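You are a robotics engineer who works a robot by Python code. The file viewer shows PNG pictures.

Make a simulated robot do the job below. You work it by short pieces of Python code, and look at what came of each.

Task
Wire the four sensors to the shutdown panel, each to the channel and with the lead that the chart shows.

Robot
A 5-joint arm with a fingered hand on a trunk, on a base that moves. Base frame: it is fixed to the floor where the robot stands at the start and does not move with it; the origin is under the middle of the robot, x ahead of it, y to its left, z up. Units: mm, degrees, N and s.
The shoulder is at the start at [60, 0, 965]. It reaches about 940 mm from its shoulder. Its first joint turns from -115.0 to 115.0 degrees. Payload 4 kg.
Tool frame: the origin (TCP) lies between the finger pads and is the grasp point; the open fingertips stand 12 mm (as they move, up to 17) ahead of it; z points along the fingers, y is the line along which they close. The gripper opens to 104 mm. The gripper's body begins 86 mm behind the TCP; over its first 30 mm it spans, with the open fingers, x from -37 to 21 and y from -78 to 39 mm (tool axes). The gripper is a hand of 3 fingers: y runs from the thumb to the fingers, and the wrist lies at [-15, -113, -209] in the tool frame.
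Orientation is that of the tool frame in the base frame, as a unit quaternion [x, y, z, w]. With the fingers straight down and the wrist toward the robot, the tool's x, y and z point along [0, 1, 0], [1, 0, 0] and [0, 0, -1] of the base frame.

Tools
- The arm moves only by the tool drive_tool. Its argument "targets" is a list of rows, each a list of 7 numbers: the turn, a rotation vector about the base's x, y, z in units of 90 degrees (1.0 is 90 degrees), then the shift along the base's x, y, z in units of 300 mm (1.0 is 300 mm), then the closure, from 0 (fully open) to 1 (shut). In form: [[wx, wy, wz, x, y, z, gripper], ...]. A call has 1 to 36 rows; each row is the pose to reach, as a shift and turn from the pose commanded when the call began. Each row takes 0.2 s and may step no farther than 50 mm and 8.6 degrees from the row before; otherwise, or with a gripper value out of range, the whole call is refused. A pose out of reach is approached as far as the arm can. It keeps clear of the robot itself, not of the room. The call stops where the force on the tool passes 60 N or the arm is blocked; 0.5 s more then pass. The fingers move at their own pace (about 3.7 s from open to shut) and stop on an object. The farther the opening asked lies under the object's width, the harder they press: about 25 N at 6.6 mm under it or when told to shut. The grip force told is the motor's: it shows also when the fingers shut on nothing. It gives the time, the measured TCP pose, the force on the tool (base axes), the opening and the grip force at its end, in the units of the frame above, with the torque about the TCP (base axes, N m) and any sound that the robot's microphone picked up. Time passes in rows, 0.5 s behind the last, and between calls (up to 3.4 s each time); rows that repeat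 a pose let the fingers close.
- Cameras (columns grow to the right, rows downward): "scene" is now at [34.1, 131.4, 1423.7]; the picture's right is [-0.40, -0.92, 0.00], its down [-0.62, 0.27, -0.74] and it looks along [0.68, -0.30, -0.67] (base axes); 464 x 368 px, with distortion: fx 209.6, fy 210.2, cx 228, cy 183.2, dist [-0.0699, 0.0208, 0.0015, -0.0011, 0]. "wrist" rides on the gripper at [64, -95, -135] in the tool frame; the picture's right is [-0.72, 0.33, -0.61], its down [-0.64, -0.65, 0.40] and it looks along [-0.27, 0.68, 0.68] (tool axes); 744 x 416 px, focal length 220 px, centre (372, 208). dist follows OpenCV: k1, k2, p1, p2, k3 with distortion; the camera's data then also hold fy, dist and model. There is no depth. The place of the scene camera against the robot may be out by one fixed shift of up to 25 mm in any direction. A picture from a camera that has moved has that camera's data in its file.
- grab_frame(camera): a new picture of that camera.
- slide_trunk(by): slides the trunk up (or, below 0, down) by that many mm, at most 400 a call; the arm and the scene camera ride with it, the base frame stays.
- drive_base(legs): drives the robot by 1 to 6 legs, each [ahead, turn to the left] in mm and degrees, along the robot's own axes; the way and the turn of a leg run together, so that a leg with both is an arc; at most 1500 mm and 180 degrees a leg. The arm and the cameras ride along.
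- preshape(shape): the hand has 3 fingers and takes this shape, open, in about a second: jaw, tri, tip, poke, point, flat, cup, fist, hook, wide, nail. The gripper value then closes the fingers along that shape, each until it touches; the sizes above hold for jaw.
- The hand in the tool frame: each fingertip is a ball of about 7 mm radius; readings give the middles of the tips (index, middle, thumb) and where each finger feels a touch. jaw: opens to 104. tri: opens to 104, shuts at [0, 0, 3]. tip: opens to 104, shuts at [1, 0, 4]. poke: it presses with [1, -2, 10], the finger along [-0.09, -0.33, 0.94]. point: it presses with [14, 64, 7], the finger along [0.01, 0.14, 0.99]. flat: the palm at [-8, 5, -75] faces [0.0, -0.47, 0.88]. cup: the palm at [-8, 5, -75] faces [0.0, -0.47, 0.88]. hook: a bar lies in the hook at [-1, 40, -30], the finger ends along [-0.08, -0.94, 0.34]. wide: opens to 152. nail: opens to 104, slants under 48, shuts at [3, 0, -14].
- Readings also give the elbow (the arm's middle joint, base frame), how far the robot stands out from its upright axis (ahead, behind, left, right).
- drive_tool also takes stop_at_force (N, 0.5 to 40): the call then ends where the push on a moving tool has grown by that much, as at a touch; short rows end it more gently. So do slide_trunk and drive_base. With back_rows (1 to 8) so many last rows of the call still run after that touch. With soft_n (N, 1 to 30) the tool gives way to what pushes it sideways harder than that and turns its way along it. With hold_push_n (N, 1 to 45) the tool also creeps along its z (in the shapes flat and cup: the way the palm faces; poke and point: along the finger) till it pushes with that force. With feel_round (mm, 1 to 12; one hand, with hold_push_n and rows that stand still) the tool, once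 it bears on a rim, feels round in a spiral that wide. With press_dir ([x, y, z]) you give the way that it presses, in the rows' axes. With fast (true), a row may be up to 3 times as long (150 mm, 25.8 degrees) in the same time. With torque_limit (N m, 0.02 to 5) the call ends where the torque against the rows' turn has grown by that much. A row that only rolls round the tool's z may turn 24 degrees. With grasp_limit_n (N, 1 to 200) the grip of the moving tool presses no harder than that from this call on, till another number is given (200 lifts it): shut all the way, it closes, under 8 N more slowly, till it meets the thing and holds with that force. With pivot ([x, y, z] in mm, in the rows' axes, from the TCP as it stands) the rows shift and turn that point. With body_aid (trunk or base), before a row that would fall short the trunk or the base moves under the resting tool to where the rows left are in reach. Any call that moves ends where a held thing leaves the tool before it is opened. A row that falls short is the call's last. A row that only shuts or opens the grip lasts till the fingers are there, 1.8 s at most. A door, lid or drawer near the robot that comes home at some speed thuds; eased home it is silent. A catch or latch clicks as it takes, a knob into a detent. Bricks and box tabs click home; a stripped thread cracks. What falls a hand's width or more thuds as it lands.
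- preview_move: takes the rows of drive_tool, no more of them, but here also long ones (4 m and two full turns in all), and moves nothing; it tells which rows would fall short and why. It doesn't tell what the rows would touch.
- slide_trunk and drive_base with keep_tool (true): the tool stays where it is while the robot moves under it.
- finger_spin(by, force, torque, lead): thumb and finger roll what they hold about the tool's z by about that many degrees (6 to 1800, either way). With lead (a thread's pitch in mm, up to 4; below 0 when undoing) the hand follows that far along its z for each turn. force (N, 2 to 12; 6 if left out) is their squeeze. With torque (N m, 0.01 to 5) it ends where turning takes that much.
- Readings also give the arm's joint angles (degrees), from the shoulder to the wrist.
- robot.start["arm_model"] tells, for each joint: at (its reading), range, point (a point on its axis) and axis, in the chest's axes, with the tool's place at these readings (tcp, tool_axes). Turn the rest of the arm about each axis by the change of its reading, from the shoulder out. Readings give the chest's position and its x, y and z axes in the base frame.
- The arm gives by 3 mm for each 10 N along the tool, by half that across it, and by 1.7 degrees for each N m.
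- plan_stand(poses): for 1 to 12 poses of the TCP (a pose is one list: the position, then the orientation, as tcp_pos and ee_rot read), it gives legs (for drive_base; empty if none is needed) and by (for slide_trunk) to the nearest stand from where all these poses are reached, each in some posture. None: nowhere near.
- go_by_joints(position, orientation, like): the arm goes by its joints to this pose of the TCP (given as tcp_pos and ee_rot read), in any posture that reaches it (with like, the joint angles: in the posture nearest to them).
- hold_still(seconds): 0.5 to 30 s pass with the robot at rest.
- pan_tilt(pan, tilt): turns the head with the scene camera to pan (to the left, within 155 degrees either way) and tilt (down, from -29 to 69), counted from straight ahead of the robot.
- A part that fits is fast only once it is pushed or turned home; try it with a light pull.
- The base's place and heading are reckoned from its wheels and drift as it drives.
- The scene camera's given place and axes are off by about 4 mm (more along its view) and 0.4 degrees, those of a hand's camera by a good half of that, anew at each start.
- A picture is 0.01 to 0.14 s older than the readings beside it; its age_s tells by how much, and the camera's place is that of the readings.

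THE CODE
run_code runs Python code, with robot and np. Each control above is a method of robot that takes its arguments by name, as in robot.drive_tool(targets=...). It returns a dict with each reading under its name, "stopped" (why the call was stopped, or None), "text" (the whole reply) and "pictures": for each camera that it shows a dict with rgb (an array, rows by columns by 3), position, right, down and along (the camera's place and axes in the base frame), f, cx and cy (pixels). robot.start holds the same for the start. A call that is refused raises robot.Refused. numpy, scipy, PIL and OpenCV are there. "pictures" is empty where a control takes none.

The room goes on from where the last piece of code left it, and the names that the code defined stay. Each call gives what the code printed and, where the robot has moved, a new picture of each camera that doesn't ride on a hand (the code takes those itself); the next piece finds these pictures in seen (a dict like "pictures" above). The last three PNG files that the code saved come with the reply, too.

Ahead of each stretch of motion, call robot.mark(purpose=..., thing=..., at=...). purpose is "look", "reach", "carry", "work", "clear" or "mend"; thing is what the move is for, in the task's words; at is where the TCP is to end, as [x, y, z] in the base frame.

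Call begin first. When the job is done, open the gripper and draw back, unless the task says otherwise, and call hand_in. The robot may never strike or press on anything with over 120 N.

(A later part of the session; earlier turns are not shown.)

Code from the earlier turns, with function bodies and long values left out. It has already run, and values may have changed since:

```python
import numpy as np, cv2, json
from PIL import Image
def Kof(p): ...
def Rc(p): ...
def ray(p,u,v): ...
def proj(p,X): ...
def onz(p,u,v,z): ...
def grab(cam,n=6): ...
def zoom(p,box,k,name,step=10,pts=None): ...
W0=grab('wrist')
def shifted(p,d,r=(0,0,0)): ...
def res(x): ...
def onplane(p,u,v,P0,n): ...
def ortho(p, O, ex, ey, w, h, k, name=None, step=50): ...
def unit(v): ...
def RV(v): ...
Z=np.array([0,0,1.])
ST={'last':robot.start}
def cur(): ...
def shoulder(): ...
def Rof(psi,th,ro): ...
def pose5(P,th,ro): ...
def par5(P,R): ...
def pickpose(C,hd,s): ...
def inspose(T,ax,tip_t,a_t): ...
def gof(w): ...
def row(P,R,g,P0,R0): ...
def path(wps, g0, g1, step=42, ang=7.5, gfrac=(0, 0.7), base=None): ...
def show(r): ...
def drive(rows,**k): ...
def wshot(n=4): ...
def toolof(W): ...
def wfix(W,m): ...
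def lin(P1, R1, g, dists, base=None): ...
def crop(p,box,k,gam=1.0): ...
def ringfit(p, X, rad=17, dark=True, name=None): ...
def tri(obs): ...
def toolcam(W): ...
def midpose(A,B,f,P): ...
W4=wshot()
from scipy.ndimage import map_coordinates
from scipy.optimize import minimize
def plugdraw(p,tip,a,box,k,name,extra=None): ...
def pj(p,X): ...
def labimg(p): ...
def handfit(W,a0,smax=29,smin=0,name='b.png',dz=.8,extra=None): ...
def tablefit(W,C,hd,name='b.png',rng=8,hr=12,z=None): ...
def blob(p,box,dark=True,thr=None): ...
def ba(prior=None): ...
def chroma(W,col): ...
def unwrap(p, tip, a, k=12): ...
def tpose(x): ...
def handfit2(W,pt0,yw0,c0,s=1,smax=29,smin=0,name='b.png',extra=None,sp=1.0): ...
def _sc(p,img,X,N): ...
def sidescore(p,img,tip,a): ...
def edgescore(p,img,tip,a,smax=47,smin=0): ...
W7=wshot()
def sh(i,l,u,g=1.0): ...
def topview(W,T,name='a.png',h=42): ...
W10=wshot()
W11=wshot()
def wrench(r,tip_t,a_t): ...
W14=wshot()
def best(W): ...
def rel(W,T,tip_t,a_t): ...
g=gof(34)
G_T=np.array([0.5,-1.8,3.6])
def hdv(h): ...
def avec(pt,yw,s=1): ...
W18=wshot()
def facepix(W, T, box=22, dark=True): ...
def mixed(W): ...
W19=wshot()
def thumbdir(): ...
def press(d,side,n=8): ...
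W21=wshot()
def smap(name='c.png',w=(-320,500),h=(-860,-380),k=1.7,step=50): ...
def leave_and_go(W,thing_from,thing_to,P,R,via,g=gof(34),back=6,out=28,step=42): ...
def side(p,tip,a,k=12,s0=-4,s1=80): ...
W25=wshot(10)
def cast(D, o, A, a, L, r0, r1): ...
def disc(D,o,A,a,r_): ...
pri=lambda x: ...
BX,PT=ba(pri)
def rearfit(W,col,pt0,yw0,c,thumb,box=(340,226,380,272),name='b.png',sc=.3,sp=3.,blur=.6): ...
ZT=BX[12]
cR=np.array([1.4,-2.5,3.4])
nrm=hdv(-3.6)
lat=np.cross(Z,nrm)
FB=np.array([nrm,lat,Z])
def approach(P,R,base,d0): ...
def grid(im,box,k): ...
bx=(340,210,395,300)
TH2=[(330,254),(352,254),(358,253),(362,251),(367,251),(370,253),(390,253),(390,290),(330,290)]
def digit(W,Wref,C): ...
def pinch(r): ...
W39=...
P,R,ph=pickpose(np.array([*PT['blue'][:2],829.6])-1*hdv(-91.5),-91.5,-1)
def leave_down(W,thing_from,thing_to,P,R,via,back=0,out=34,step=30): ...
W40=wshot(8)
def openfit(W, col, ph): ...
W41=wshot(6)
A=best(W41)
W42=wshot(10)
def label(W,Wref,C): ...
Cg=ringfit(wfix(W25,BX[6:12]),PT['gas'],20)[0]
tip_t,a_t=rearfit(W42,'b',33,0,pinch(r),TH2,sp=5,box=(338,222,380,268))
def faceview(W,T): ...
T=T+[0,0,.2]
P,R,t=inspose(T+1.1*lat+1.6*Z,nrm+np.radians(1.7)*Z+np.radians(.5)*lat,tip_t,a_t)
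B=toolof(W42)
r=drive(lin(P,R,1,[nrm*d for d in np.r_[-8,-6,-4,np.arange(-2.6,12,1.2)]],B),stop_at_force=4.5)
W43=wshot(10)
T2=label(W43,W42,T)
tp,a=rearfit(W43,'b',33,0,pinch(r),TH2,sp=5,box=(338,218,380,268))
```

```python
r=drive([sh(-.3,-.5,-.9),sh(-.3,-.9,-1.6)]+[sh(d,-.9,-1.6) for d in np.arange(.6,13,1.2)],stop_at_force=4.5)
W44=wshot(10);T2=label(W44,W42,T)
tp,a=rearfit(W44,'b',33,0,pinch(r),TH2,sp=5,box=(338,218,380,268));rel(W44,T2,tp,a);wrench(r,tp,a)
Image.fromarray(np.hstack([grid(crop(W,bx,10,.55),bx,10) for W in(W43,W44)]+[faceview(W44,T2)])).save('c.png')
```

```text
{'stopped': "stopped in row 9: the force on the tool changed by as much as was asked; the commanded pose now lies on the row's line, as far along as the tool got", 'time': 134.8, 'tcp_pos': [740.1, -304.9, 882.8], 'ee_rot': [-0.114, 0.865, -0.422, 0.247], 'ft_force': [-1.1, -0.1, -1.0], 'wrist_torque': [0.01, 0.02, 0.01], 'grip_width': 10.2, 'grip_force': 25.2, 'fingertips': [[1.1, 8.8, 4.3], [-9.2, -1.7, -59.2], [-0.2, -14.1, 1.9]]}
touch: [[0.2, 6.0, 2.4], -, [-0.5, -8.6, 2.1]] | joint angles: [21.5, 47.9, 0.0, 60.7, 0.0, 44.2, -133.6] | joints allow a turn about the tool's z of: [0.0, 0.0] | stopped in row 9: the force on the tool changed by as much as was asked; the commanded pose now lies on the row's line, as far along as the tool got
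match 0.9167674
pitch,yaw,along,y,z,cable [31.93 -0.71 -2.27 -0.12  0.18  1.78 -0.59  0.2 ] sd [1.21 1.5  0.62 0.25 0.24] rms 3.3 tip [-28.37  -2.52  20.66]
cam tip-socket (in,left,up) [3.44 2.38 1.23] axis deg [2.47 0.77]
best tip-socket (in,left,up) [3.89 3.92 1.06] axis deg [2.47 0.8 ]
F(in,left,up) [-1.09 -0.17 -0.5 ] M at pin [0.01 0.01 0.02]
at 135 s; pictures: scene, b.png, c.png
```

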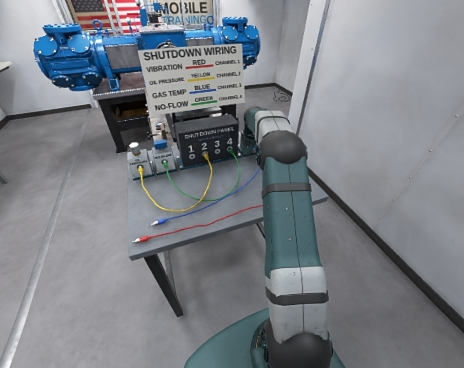

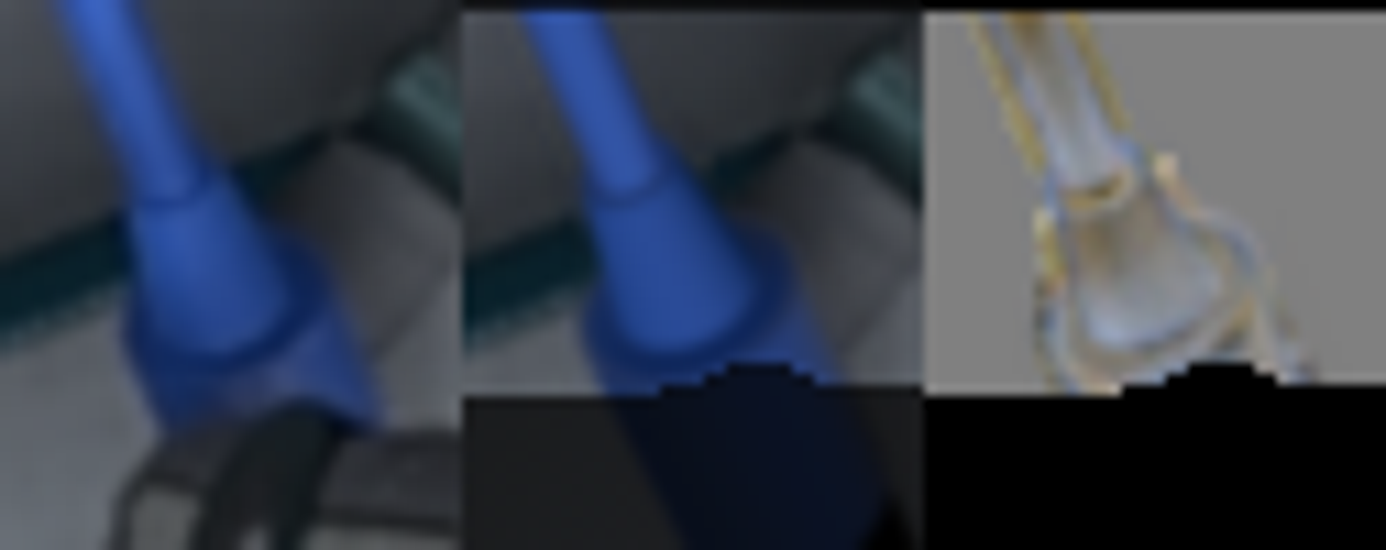

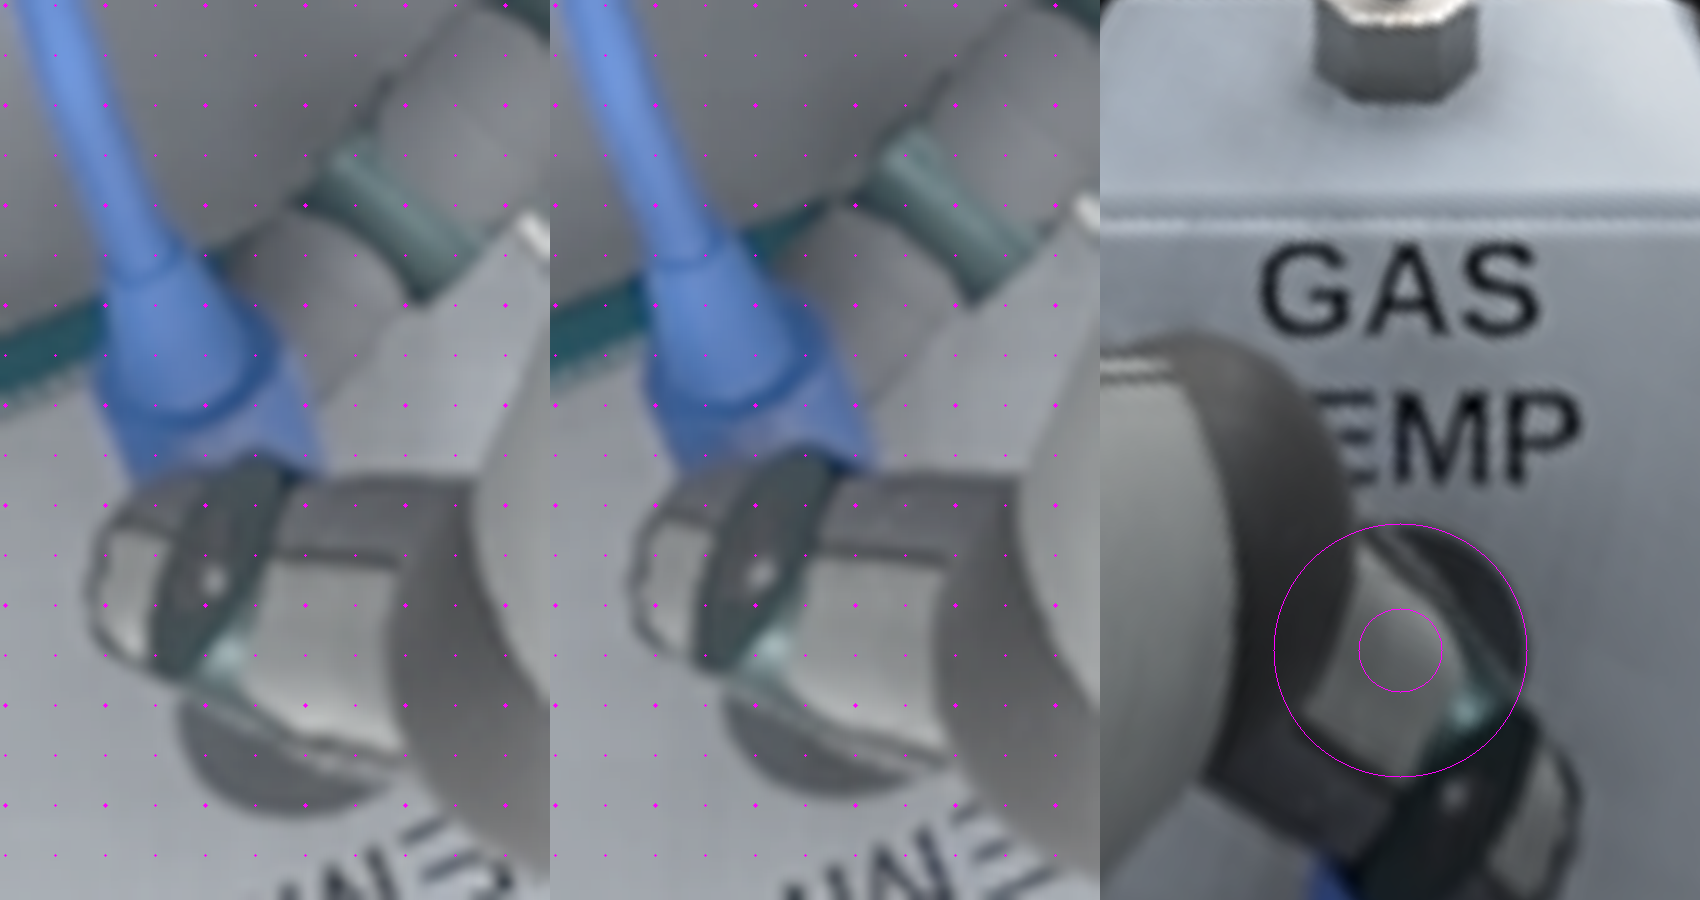

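```python
r=drive(press(17.5,1.6))
W45=wshot(10)
tp,a=rearfit(W45,'b',33,0,pinch(r),TH2,sp=5,box=(336,216,380,268));rel(W45,label(W45,W42,T),tp,a);wrench(r,tp,a)
if 'snap' in r['text']:
    F=-(np.array(r['ft_force'])@nrm)
    r=drive(press(-(F+6)*.55,-1.6,4))
    W46=wshot(10)
    tp,a=rearfit(W46,'b',33,0,pinch(r),TH2,sp=5,box=(336,216,380,268));rel(W46,label(W46,W42,T),tp,a);wrench(r,tp,a)
smap();smap('a.png',(-290,-50),(-640,-440),4,20)
```

```text
{'stopped': None, 'time': 136.7, 'tcp_pos': [748.7, -305.4, 883.7], 'ee_rot': [-0.114, 0.867, -0.419, 0.243], 'ft_force': [-20.1, 4.1, -1.3], 'wrist_torque': [-0.01, 0.11, 0.02], 'grip_width': 10.2, 'grip_force': 24.8, 'fingertips': [[1.5, 10.1, 3.8], [-9.2, -1.7, -59.2], [2.9, -12.5, 1.6]]}
touch: [[1.0, 5.8, 4.2], -, [2.5, -8.3, 2.3]] | joint angles: [21.2, 50.9, 0.0, 55.2, 0.0, 47.4, -133.2] | joints allow a turn about the tool's z of: [0.0, 0.0] | heard: snap
pitch,yaw,along,y,z,cable [30.44 -3.34 -2.34  0.01  0.03  2.01 -0.69  0.18] sd [0.9  1.12 0.43 0.24 0.22] rms 3.5 tip [-26.98  -3.17  20.03]
match 0.8258456
cam tip-socket (in,left,up) [12.03  1.95  2.17] axis deg [1.94 3.41]
best tip-socket (in,left,up) [11.75  2.43  1.21] axis deg [1.9  3.36]
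F(in,left,up) [-20.32   2.83  -0.8 ] M at pin [-0.02  0.09 -0.  ]
{'stopped': None, 'time': 137.9, 'tcp_pos': [745.6, -305.5, 882.7], 'ee_rot': [-0.115, 0.863, -0.423, 0.25], 'ft_force': [7.8, -2.7, 0.1], 'wrist_torque': [-0.01, -0.02, 0.01], 'grip_width': 9.7, 'grip_force': 25.2, 'fingertips': [[1.5, 10.1, 3.8], [-9.2, -1.7, -59.2], [1.1, -13.4, 1.5]]}
touch: [[1.1, 6.6, 4.7], -, [0.9, -9.2, 2.4]] | joint angles: [21.3, 48.8, 0.0, 59.2, 0.0, 44.6, -133.5] | joints allow a turn about the tool's z of: [0.0, 0.0]
pitch,yaw,along,y,z,cable [31.56 -2.58 -0.73  0.05 -0.04  2.68 -1.03  0.14] sd [0.92 1.21 0.46 0.25 0.23] rms 3.1 tip [-28.9   -3.01  21.51]
match 0.8688582
cam tip-socket (in,left,up) [11.18  2.29  1.4 ] axis deg [1.66 2.72]
best tip-socket (in,left,up) [10.99  3.28  1.08] axis deg [1.76 2.79]
F(in,left,up) [ 7.95 -2.2   0.6 ] M at pin [-0.01 -0.01  0.06]
at 138 s; pictures: scene, b.png, c.png, a.png
```

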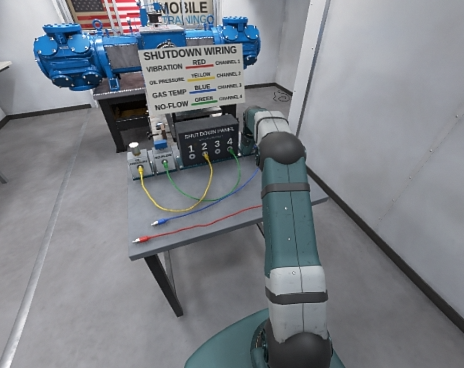

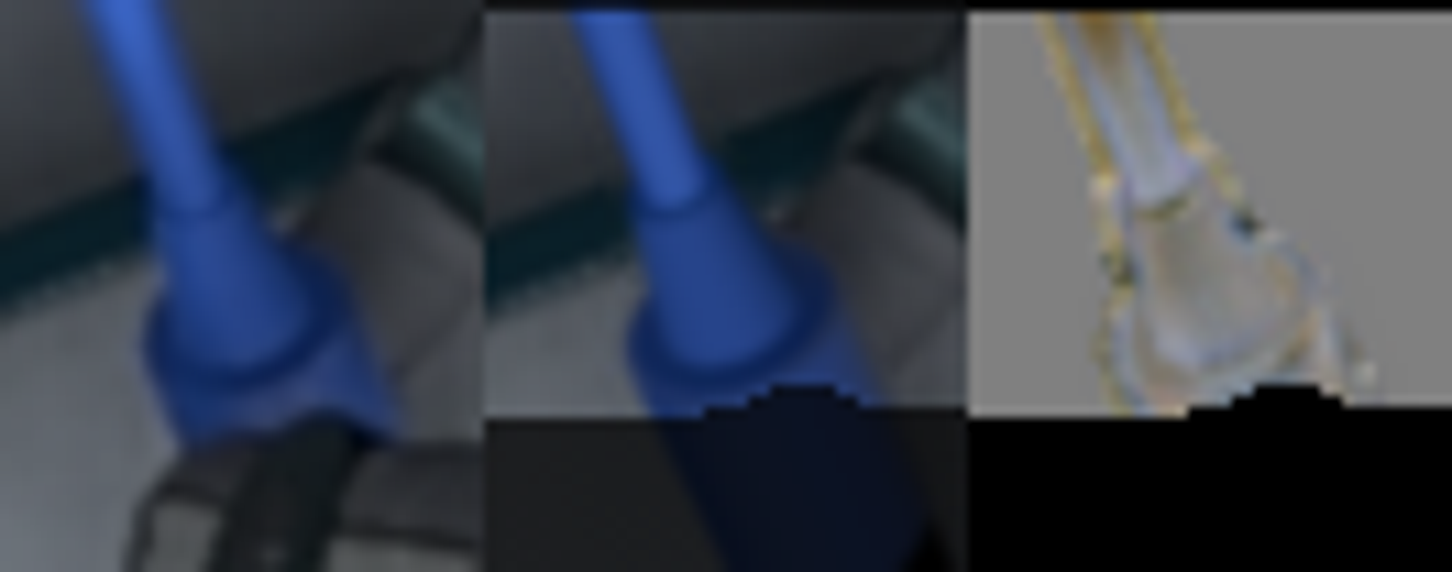

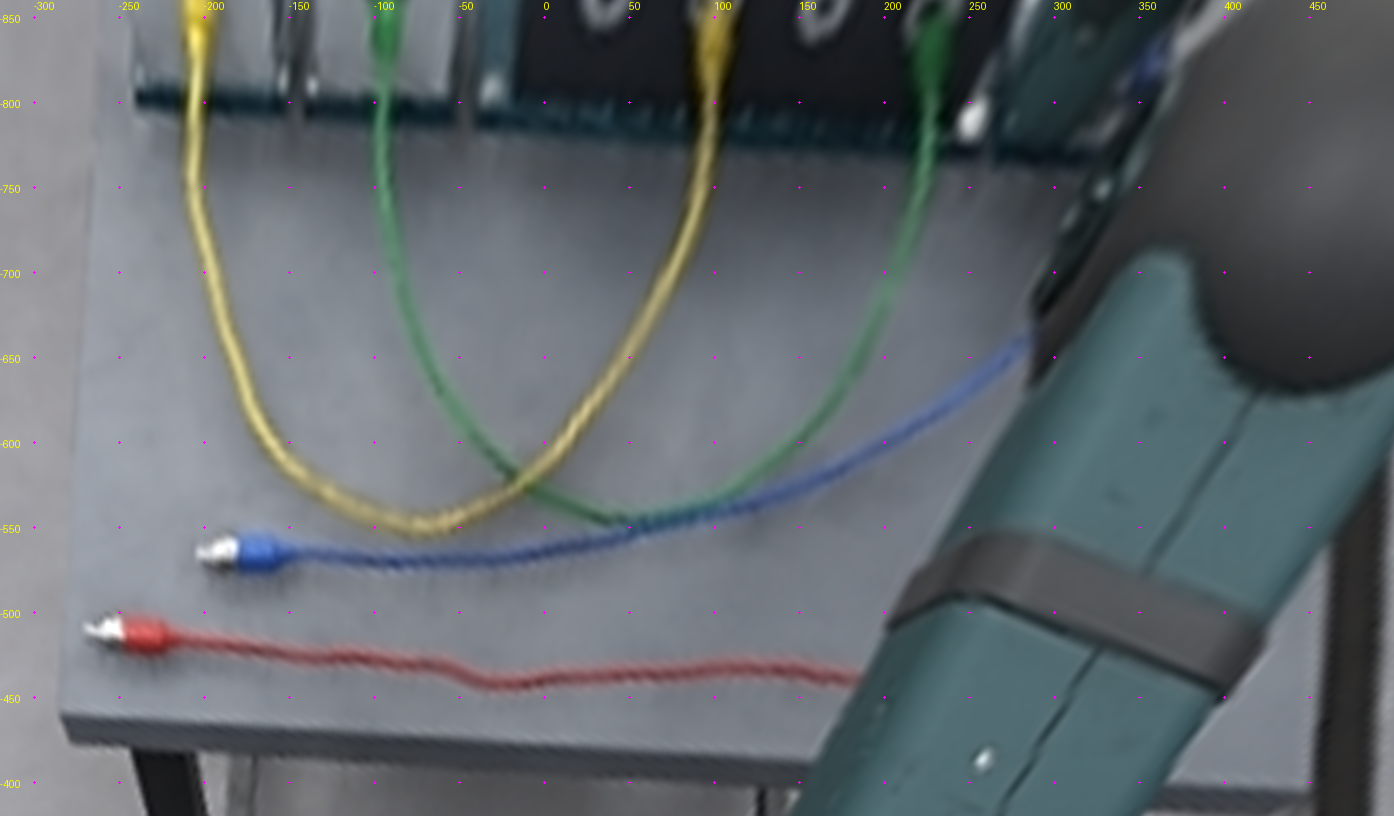

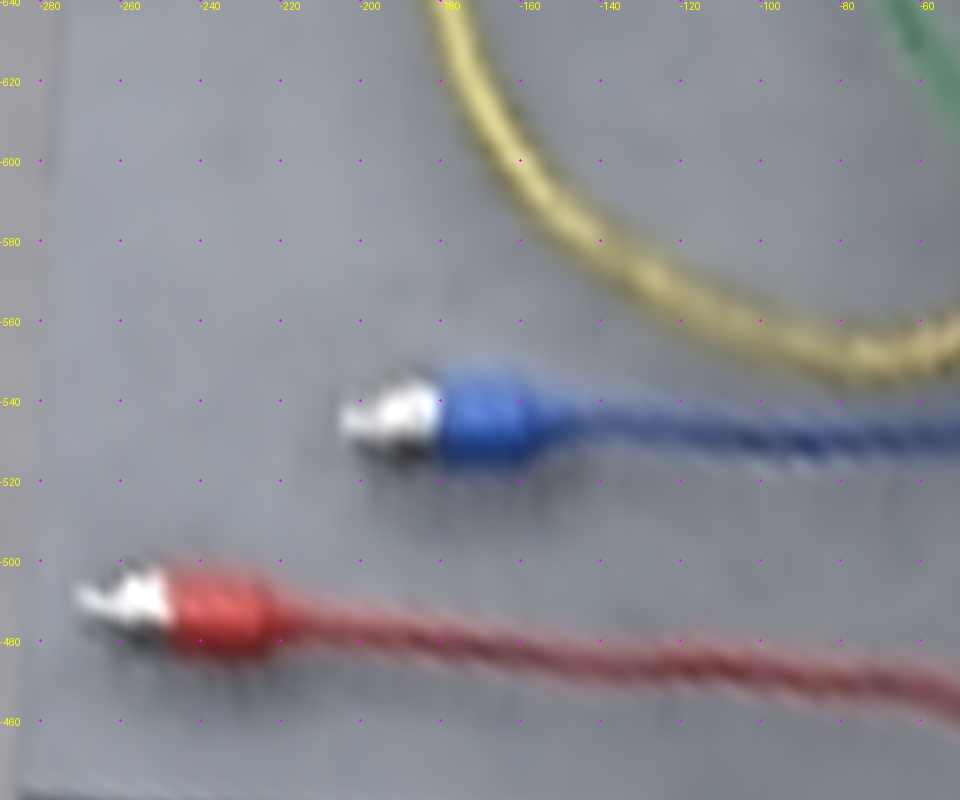

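```python
P,R,ph=pickpose(np.array([536,167,829.2])-1.5*hdv(88),88,1);print(P,ph)
r=leave_down(W46,'blue lead at the gas temp sensor','blue lead, left plug',P,R,[(.3,[640,-170,935])],step=36)
Image.fromarray(ST['Wl']['rgb']).resize((1488,832),Image.BICUBIC).save('c.png');Wvib=ST['Wl']
W47=wshot(6);print(best(W47)[0])
xb=tablefit(W47,[536,167],88,name='b.png',rng=4,hr=4)
Pc,Rc_=toolof(W47);print('plug in hand',Rc_.T@([xb[0],xb[1],ZT+8]-Pc),Rc_.T@hdv(xb[2]))
Image.fromarray(W47['rgb']).resize((1488,832),Image.BICUBIC).save('a.png')
```

```text
[537.7  164.08 832.57] 14.08336172811535
{'stopped': None, 'time': 139.3, 'tcp_pos': [723.3, -283.9, 902.7], 'ee_rot': [-0.121, 0.863, -0.42, 0.252], 'ft_force': [0.2, -0.5, 0.2], 'wrist_torque': [0.04, 0.01, -0.01], 'grip_width': 35.3, 'grip_force': 0.0, 'fingertips': [[0.0, 23.6, 3.9], [-9.9, -4.1, -47.7], [-0.9, -24.7, 3.1]]}
joint angles: [20.2, 42.1, 0.0, 67.7, 0.0, 42.9, -133.2] | joints allow a turn about the tool's z of: [0.0, 0.0]
{'stopped': None, 'time': 143.8, 'tcp_pos': [537.5, 164.3, 833.7], 'ee_rot': [0.713, 0.691, 0.089, -0.085], 'ft_force': [0.2, -0.3, -0.3], 'wrist_torque': [0.0, 0.01, 0.01], 'grip_width': 35.3, 'grip_force': 0.1, 'fingertips': [[0.0, 23.6, 3.9], [-9.9, -4.1, -47.7], [-0.9, -24.7, 3.1]]}
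joint angles: [-15.9, 14.9, 0.0, 126.0, 0.0, -0.2, 22.6] | joints allow a turn about the tool's z of: [0.0, 0.0]
[537.1  163.77 833.04]
tablefit [534.65 166.5   93.59] -429.2563840297648
plug in hand [ 2.03 -2.16  4.98] [ 0.97 -0.1   0.24]
at 144 s; pictures: scene, c.png, b.png, a.png
```

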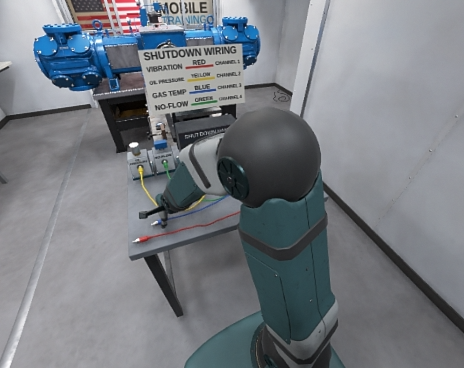

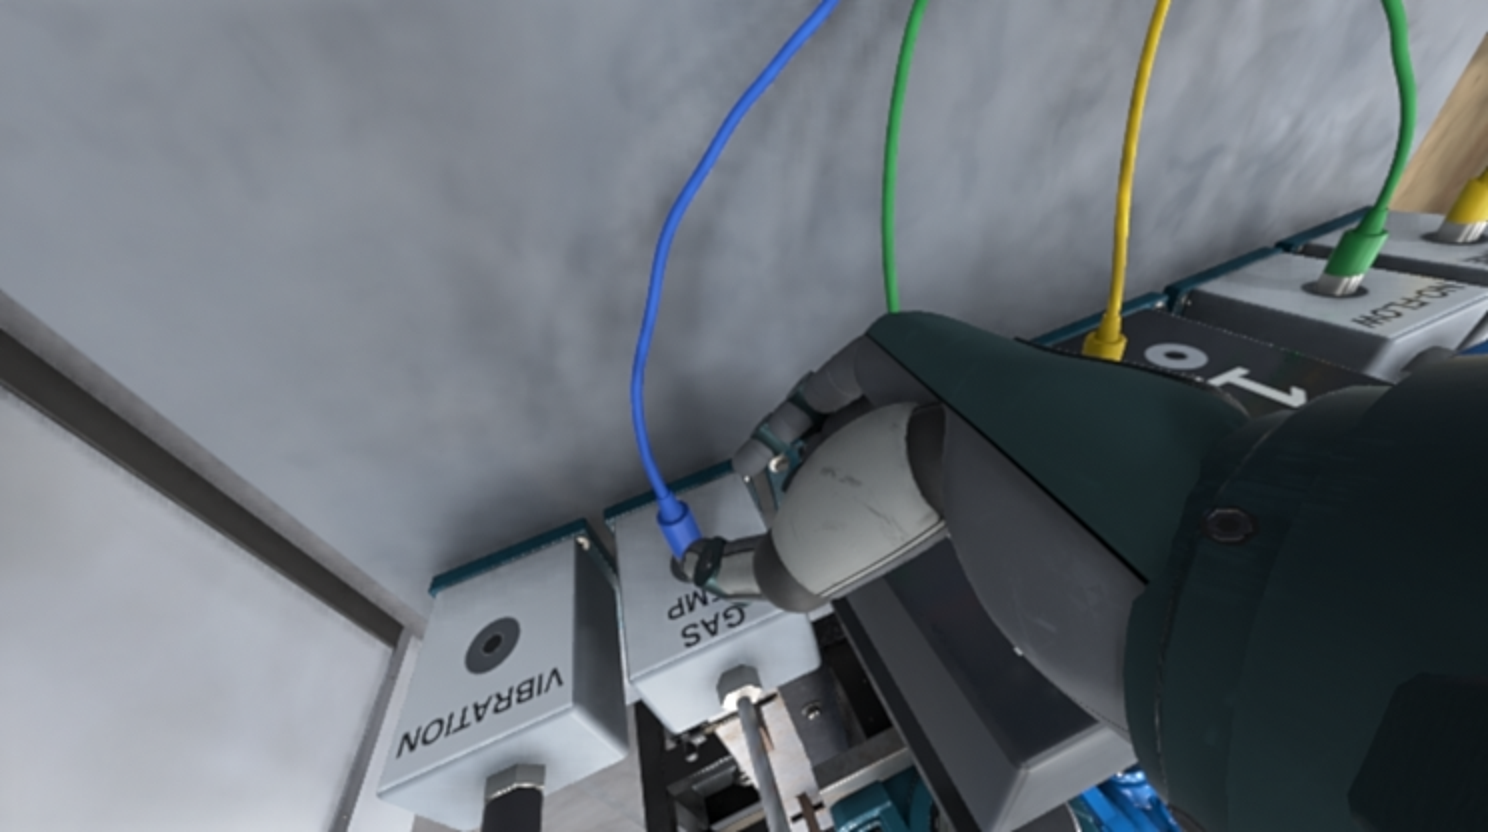

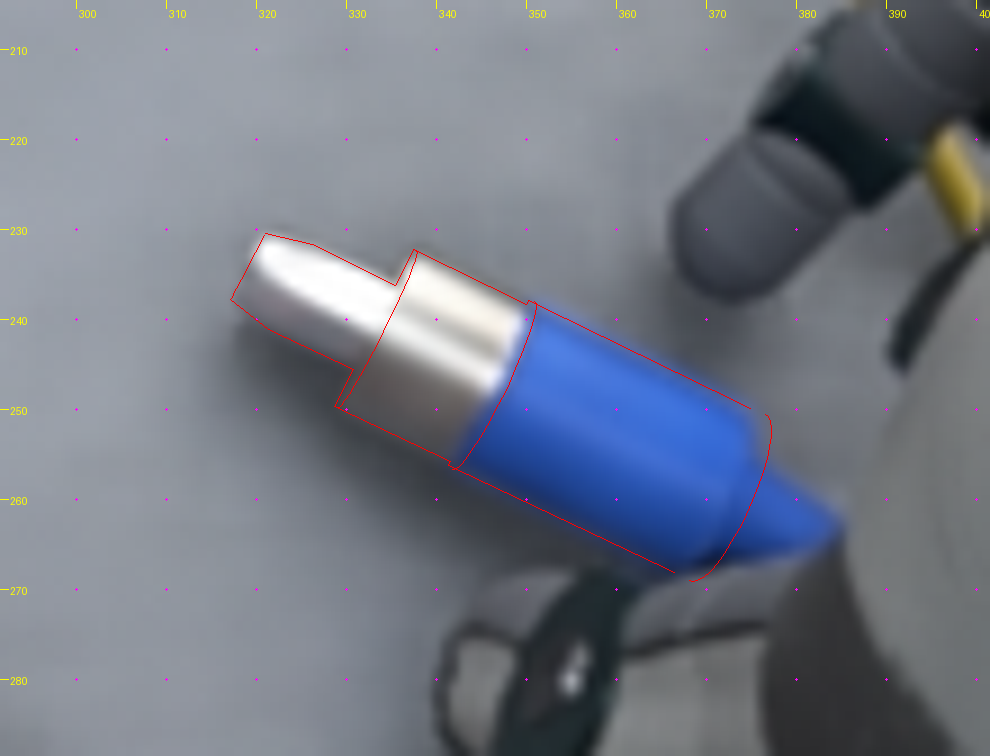

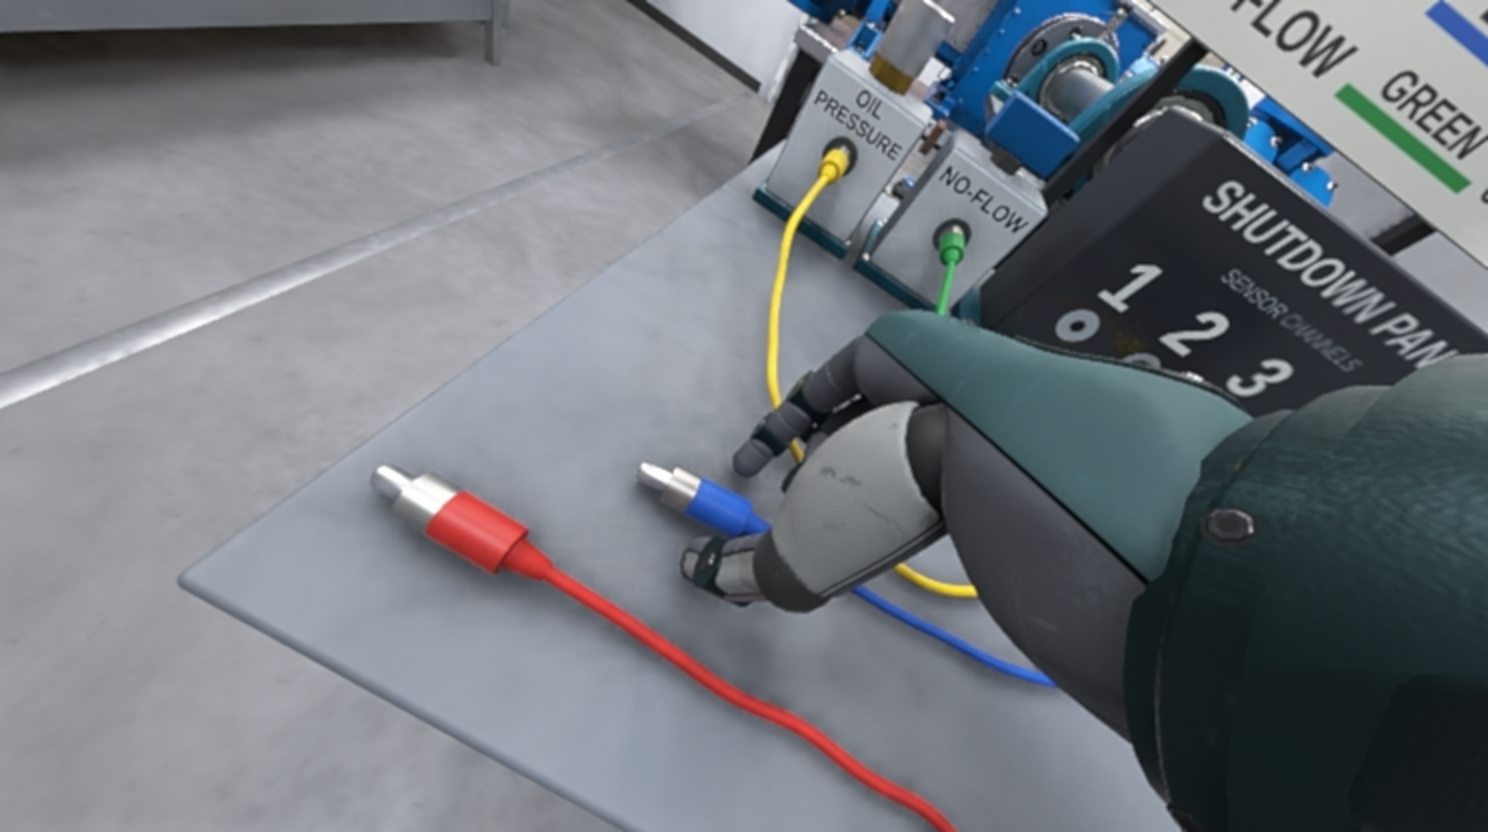

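```python
xrl=tablefit(W47,[488,234],84,name='x.jpg',rng=4,hr=4)
c0=np.array([0.5,-2.4,3.4])
for Wr,k_,pt,Wh in[(W4,'nf',9.5,[(W7,0),(W10,-4),(W11,-4),(W14,-4)]),(W18,'oil',12,[(W19,0),(W21,-2)])]:
    C=facepix(Wr,PT[k_])[0]
    for W,d in Wh:
        tp,a=handfit2(W,pt,0,c0+d*avec(pt,0),smin=15,name='x.jpg');rel(W,PT[k_],tp,a)
P,R,ph=pickpose(np.array([xb[0],xb[1],828.8])-1.2*hdv(92),91.5,1);print(ph)
B=mixed(W47)
r=drive([row(P,R,1.0,*B)]*2)
if r['grip_force']<5: r=drive([[0,0,0,0,0,0,1.0]])
assert r['grip_force']>8 and 5<r['grip_width']<13
W48=wshot();tp,a=handfit2(W48,ph,0,c0,name='c.png',sp=.1)
a_t=avec(ph,-2);tip_t=c0+36.5*a_t
T=PT['c3'].copy()
P,R,t=inspose(T-nrm*30,nrm,tip_t,a_t);print(t,par5(P+nrm*52,R)[4])
robot.mark(purpose='carry',thing='blue lead to channel 3',at=(P+nrm*30).round().tolist())
A=best(W48)
r=drive(path([midpose(A,(P,R),.04,A[0]+[6,-14,35]),midpose(A,(P,R),.55,[650,10,925]),midpose(A,(P,R),.97,P+[-14,8,28]),(P,R)],1,1,step=26,ang=7,base=A))
W49=wshot(6)
Image.fromarray(W49['rgb']).resize((1488,832),Image.BICUBIC).save('a.png')
C,uv,pts=facepix(W49,T,dark=False)
tip_t,a_t=handfit2(W49,ph,0,c0,extra=pts);rel(W49,T,tip_t,a_t)
```

```text
tablefit [486.4  231.71  86.35] -518.3290959176423
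socket shift (in,left) [ 0.18 -0.07] [796.56  96.78 882.49] score -16.491146
pitch,yaw,along,off [ 9.66  4.66 -0.01 -0.27] tip [34.88  0.23  9.41]
cam tip-socket (in,left,up) [ 8.2  -1.88 -0.89] axis deg [ 1.   -1.64]
best tip-socket (in,left,up) [ 7.47 -1.25 -0.51] axis deg [ 1.   -1.62]
pitch,yaw,along,off [ 9.39  3.29  0.64 -0.13] tip [31.66 -0.46  8.63]
cam tip-socket (in,left,up) [10.03 -1.86  0.44] axis deg [ 1.75 -0.58]
best tip-socket (in,left,up) [ 9.66 -1.52 -0.22] axis deg [ 1.71 -0.54]
pitch,yaw,along,off [ 9.58  4.86  0.94 -0.27] tip [31.87  0.43  8.86]
cam tip-socket (in,left,up) [ 8.68 -1.29 -1.56] axis deg [ 0.65 -1.58]
best tip-socket (in,left,up) [ 8.6  -1.07 -1.76] axis deg [ 0.65 -1.58]
pitch,yaw,along,off [ 9.61  4.79  0.15 -0.22] tip [31.09  0.36  8.72]
cam tip-socket (in,left,up) [12.03 -1.88 -0.76] axis deg [ 0.71 -1.37]
best tip-socket (in,left,up) [12.41 -1.75 -0.8 ] axis deg [ 0.74 -1.4 ]
socket shift (in,left) [-0.39 -0.04] [802.18 196.3  882.37] score -18.392418
pitch,yaw,along,off [12.27 -3.75  1.4   0.25] tip [35.99 -4.58 10.97]
cam tip-socket (in,left,up) [ 4.54 -1.39  0.53] axis deg [1.83 3.22]
best tip-socket (in,left,up) [ 4.31 -1.03  0.75] axis deg [1.79 3.26]
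pitch,yaw,along,off [12.23  0.4   1.05  0.34] tip [33.78 -1.88 10.42]
cam tip-socket (in,left,up) [11.43 -2.19  0.18] axis deg [-1.6   0.51]
best tip-socket (in,left,up) [10.99 -2.   -0.11] axis deg [-1.56  0.53]
11.345842755193337
{'stopped': None, 'time': 144.7, 'tcp_pos': [537.6, 165.3, 832.4], 'ee_rot': [0.694, 0.713, 0.069, -0.071], 'ft_force': [-0.1, -0.3, 0.0], 'wrist_torque': [0.02, 0.01, -0.02], 'grip_width': 19.4, 'grip_force': 0.1, 'fingertips': [[-0.3, 17.4, 3.7], [-9.9, -4.1, -47.7], [-0.1, -15.7, 3.0]]}
joint angles: [-16.2, 15.2, 0.0, 124.8, 0.0, 1.7, 18.4] | joints allow a turn about the tool's z of: [0.0, 0.0]
{'stopped': None, 'time': 145.4, 'tcp_pos': [538.2, 166.8, 832.5], 'ee_rot': [0.694, 0.713, 0.069, -0.071], 'ft_force': [-0.1, -0.6, 0.9], 'wrist_torque': [-0.02, 0.01, -0.02], 'grip_width': 11.2, 'grip_force': 25.1, 'fingertips': [[-0.2, 13.9, 3.6], [-9.2, -3.0, -50.1], [-0.2, -9.8, 3.1]]}
mean force: [-0.01, 0.0, 0.02] | touch: [[0.4, 9.3, 4.6], -, [-0.5, -5.0, 2.9]] | joint angles: [-16.2, 15.3, 0.0, 124.8, 0.0, 1.6, 18.5] | joints allow a turn about the tool's z of: [0.0, 0.0]
pitch,yaw,along,off [11.35  0.32  1.88  3.16] tip [36.66  0.34  8.76]
36.205033276445796 688.711064123342
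{'stopped': None, 'time': 149.7, 'tcp_pos': [713.1, -136.4, 885.2], 'ee_rot': [0.944, -0.076, 0.1, -0.304], 'ft_force': [-0.3, 0.0, -1.5], 'wrist_torque': [-0.01, -0.03, 0.02], 'grip_width': 10.0, 'grip_force': 25.5, 'fingertips': [[0.6, 13.3, 4.1], [-8.3, -2.3, -58.6], [0.3, -10.2, 1.8]]}
touch: [[1.7, 9.7, 4.4], -, [-0.3, -5.1, 3.5]] | joint angles: [14.9, 45.4, 0.0, 60.3, 0.0, 66.0, 87.1] | joints allow a turn about the tool's z of: [10.0, -10.0]
socket shift (in,left) [6.78 2.96] [ 788.52 -134.85  882.38] score -16.374739
pitch,yaw,along,off [11.39  3.39  1.72  2.61] tip [36.44  1.86  9.07]
cam tip-socket (in,left,up) [-29.93  -4.78  -0.77] axis deg [-4.25 -2.85]
best tip-socket (in,left,up) [-30.44  -4.81  -0.53] axis deg [-4.28 -2.91]
at 150 s; pictures: scene, c.png, a.png, b.png
```

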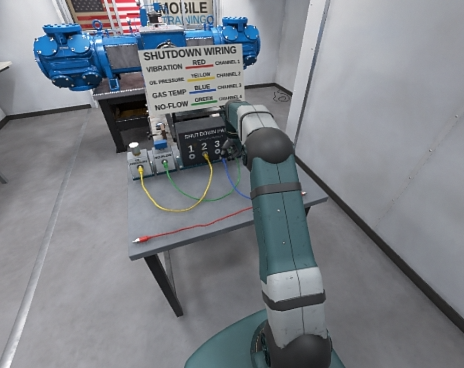

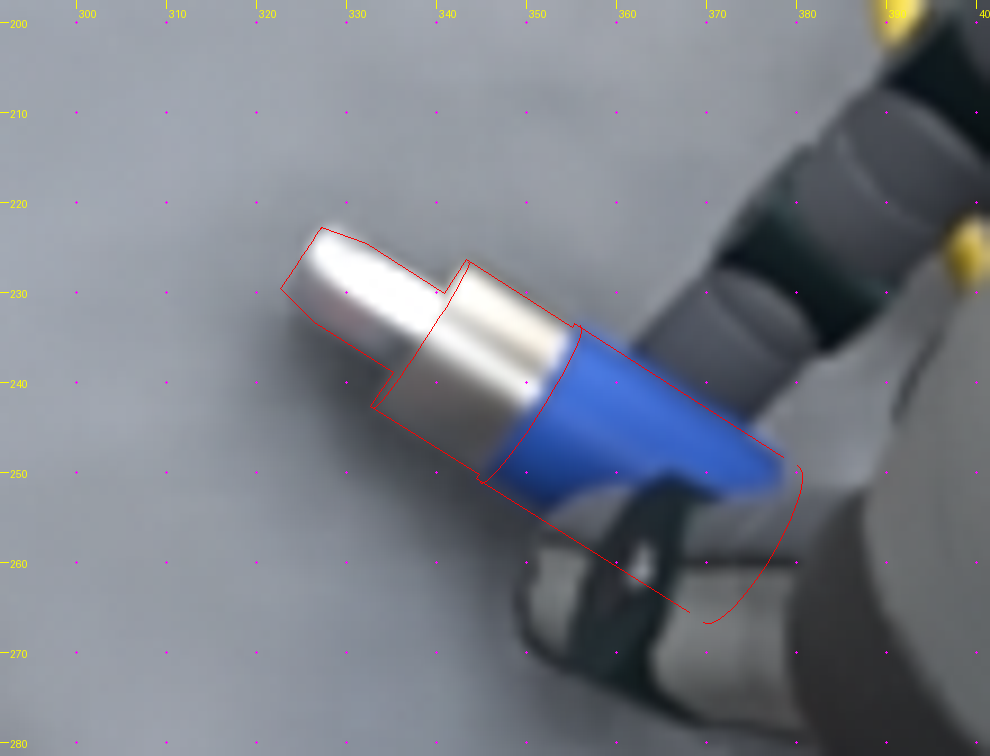

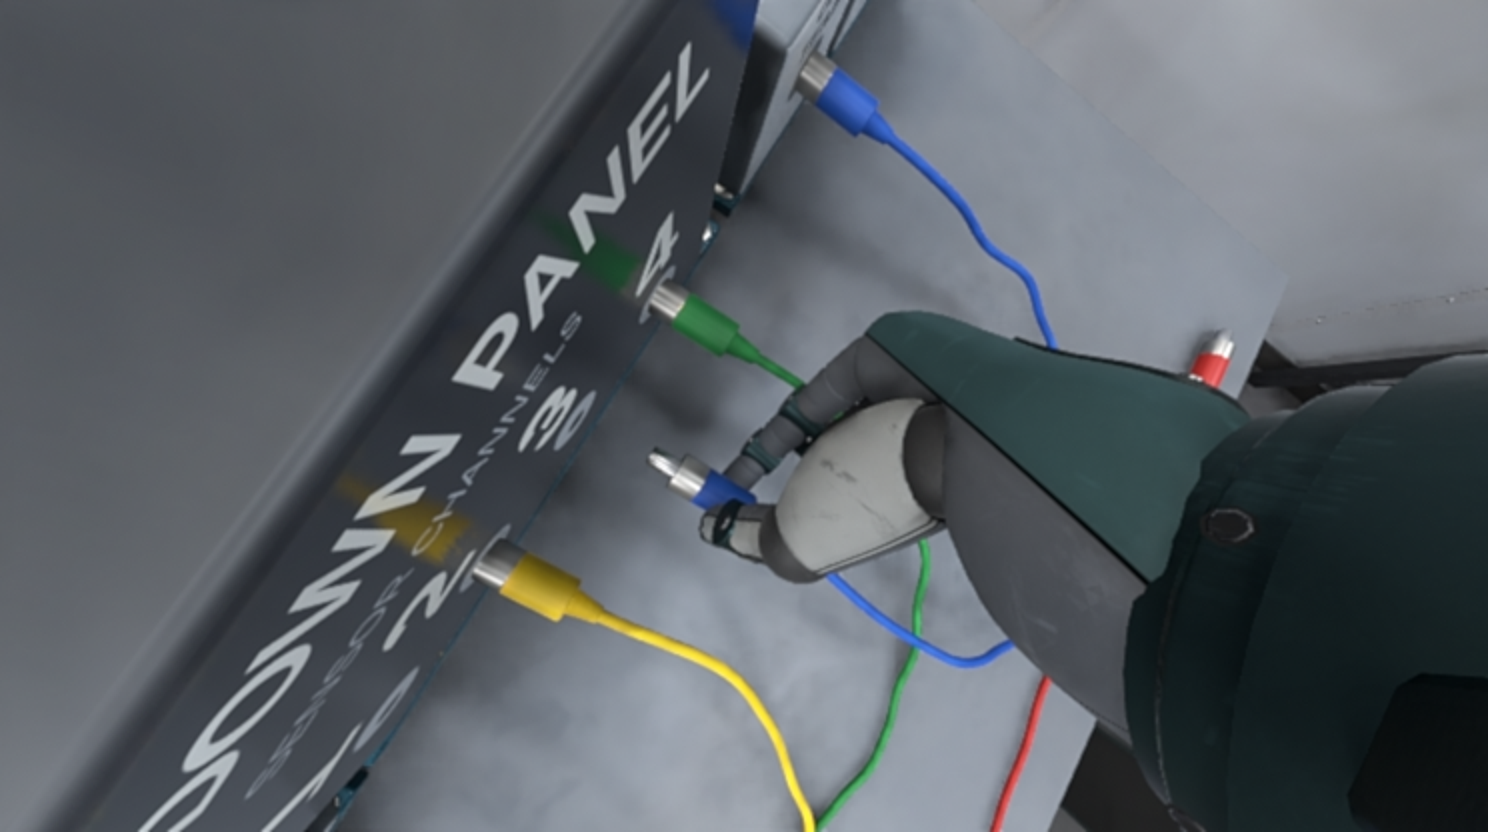

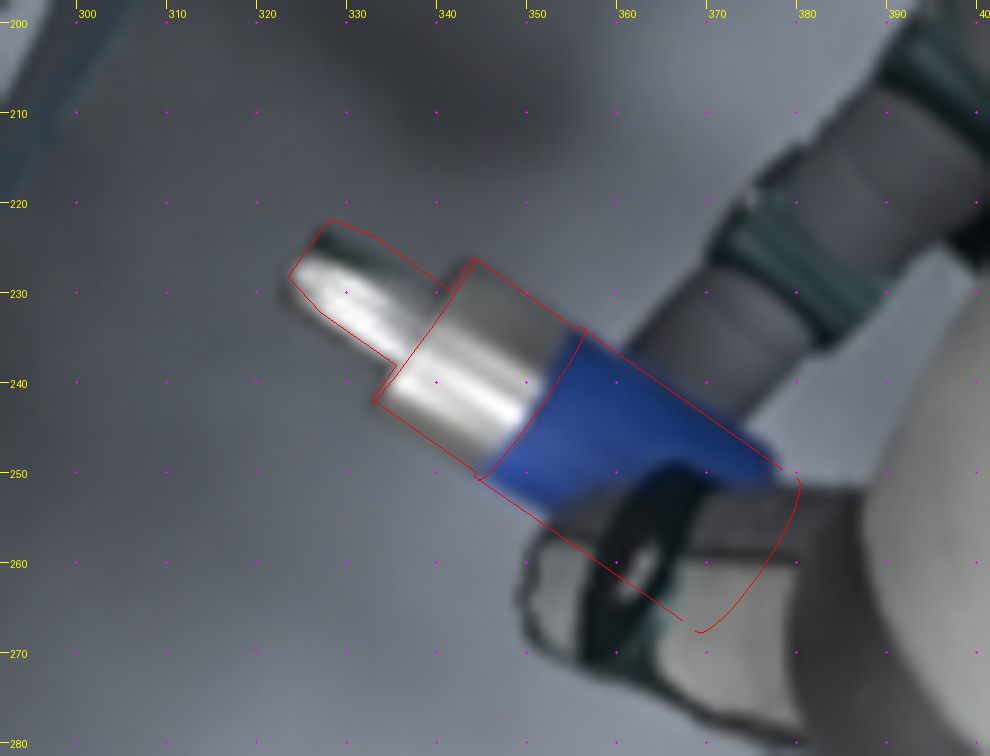

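```python
def facepix(W,T,dark=True,ri=2.5,rad=12.65):
    p=wfix(W,BX[6:12]);g=W['rgb'].astype(np.float32).mean(2);t=np.linspace(0,2*np.pi,72,endpoint=False)
    circ=np.outer(np.cos(t),lat)+np.outer(np.sin(t),Z)
    def sc(x):
        C=T+nrm*x[0]+lat*x[1];U=pj(p,C+rad*circ);tg=np.roll(U,-1,0)-np.roll(U,1,0);L=np.linalg.norm(tg,axis=1,keepdims=True);n=tg[:,::-1]*[1,-1]/L
        n*=np.sign(np.sum(n*(U-U.mean(0)),1))[:,None]
        d=map_coordinates(g,(U+.8*n).T[::-1],order=1)-map_coordinates(g,(U-.8*n).T[::-1],order=1)
        d*=1 if dark else -1;return -np.mean(np.sign(d)*np.abs(d)**.7)
    b=min((sc([i,j]),i,j) for i in np.arange(-ri,ri+.1,.5) for j in np.arange(-5,5.1,.5))
    x=minimize(sc,b[1:],method='Nelder-Mead',options=dict(initial_simplex=np.array(b[1:])+.3*np.array([[0,0],[1,0],[0,1]]))).x
    C=T+nrm*x[0]+lat*x[1];print('socket shift (in,left)',x,C,'score',sc(x));return C
C=facepix(W49,PT['c3'],False,rad=13.2);facepix(W49,PT['c1'],False,rad=13.2)
cb=np.array([.3,1.9,3.4])
handfit2(W48,11.3,0,cb,name='x.jpg',sp=.1)
tip_t,a_t=handfit2(W49,11,0,cb);rel(W49,C,tip_t,a_t)
def planview(W,C,name='a.png',w=(-75,75)):
    im=ortho(wfix(W,BX[6:12]),C,-lat,-nrm,w,(-12,90),10)
    for x in(-58.2,0,58.2):
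        for d in(-8,0,8):
            if w[0]<x+d<w[1]: im[::5,int((x+d-w[0])*10)]=(255,0,255)
    im[120,::5]=(255,0,255);Image.fromarray(im).save(name)
planview(W49,C)
Image.fromarray(np.vstack([unwrap(toolcam(W),*handfit2(W,pt,0,cb,name='x.jpg',sp=.01)) for W,pt in[(W48,11.3),(W49,8),(W49,11.3),(W49,14.5)]])).save('c.png')
```

```text
socket shift (in,left) [ 0.62 -0.04] [ 782.17 -137.45  882.38] score -16.045183
socket shift (in,left) [ 0.31 -1.16] [789.17 -21.81 882.39] score -12.944035
pitch,yaw,along,off [11.3  -1.57  1.51  0.22] tip [36.09  1.08 10.42]
pitch,yaw,along,off [11.22  0.88  1.41 -0.25] tip [36.01  2.26 10.63]
cam tip-socket (in,left,up) [-30.66  -4.11  -2.3 ] axis deg [-2.33 -1.23]
best tip-socket (in,left,up) [-31.18  -4.15  -2.07] axis deg [-2.35 -1.3 ]
pitch,yaw,along,off [11.3  -1.57  1.51  0.22] tip [36.09  1.08 10.42]
pitch,yaw,along,off [ 8.   -1.04  1.83 -0.27] tip [36.76  1.02  8.69]
pitch,yaw,along,off [11.3   0.94  1.41 -0.25] tip [36.    2.3  10.68]
pitch,yaw,along,off [14.5   2.82  1.   -0.2 ] tip [35.11  3.51 12.52]
at 150 s; pictures: b.png, a.png, c.png
```

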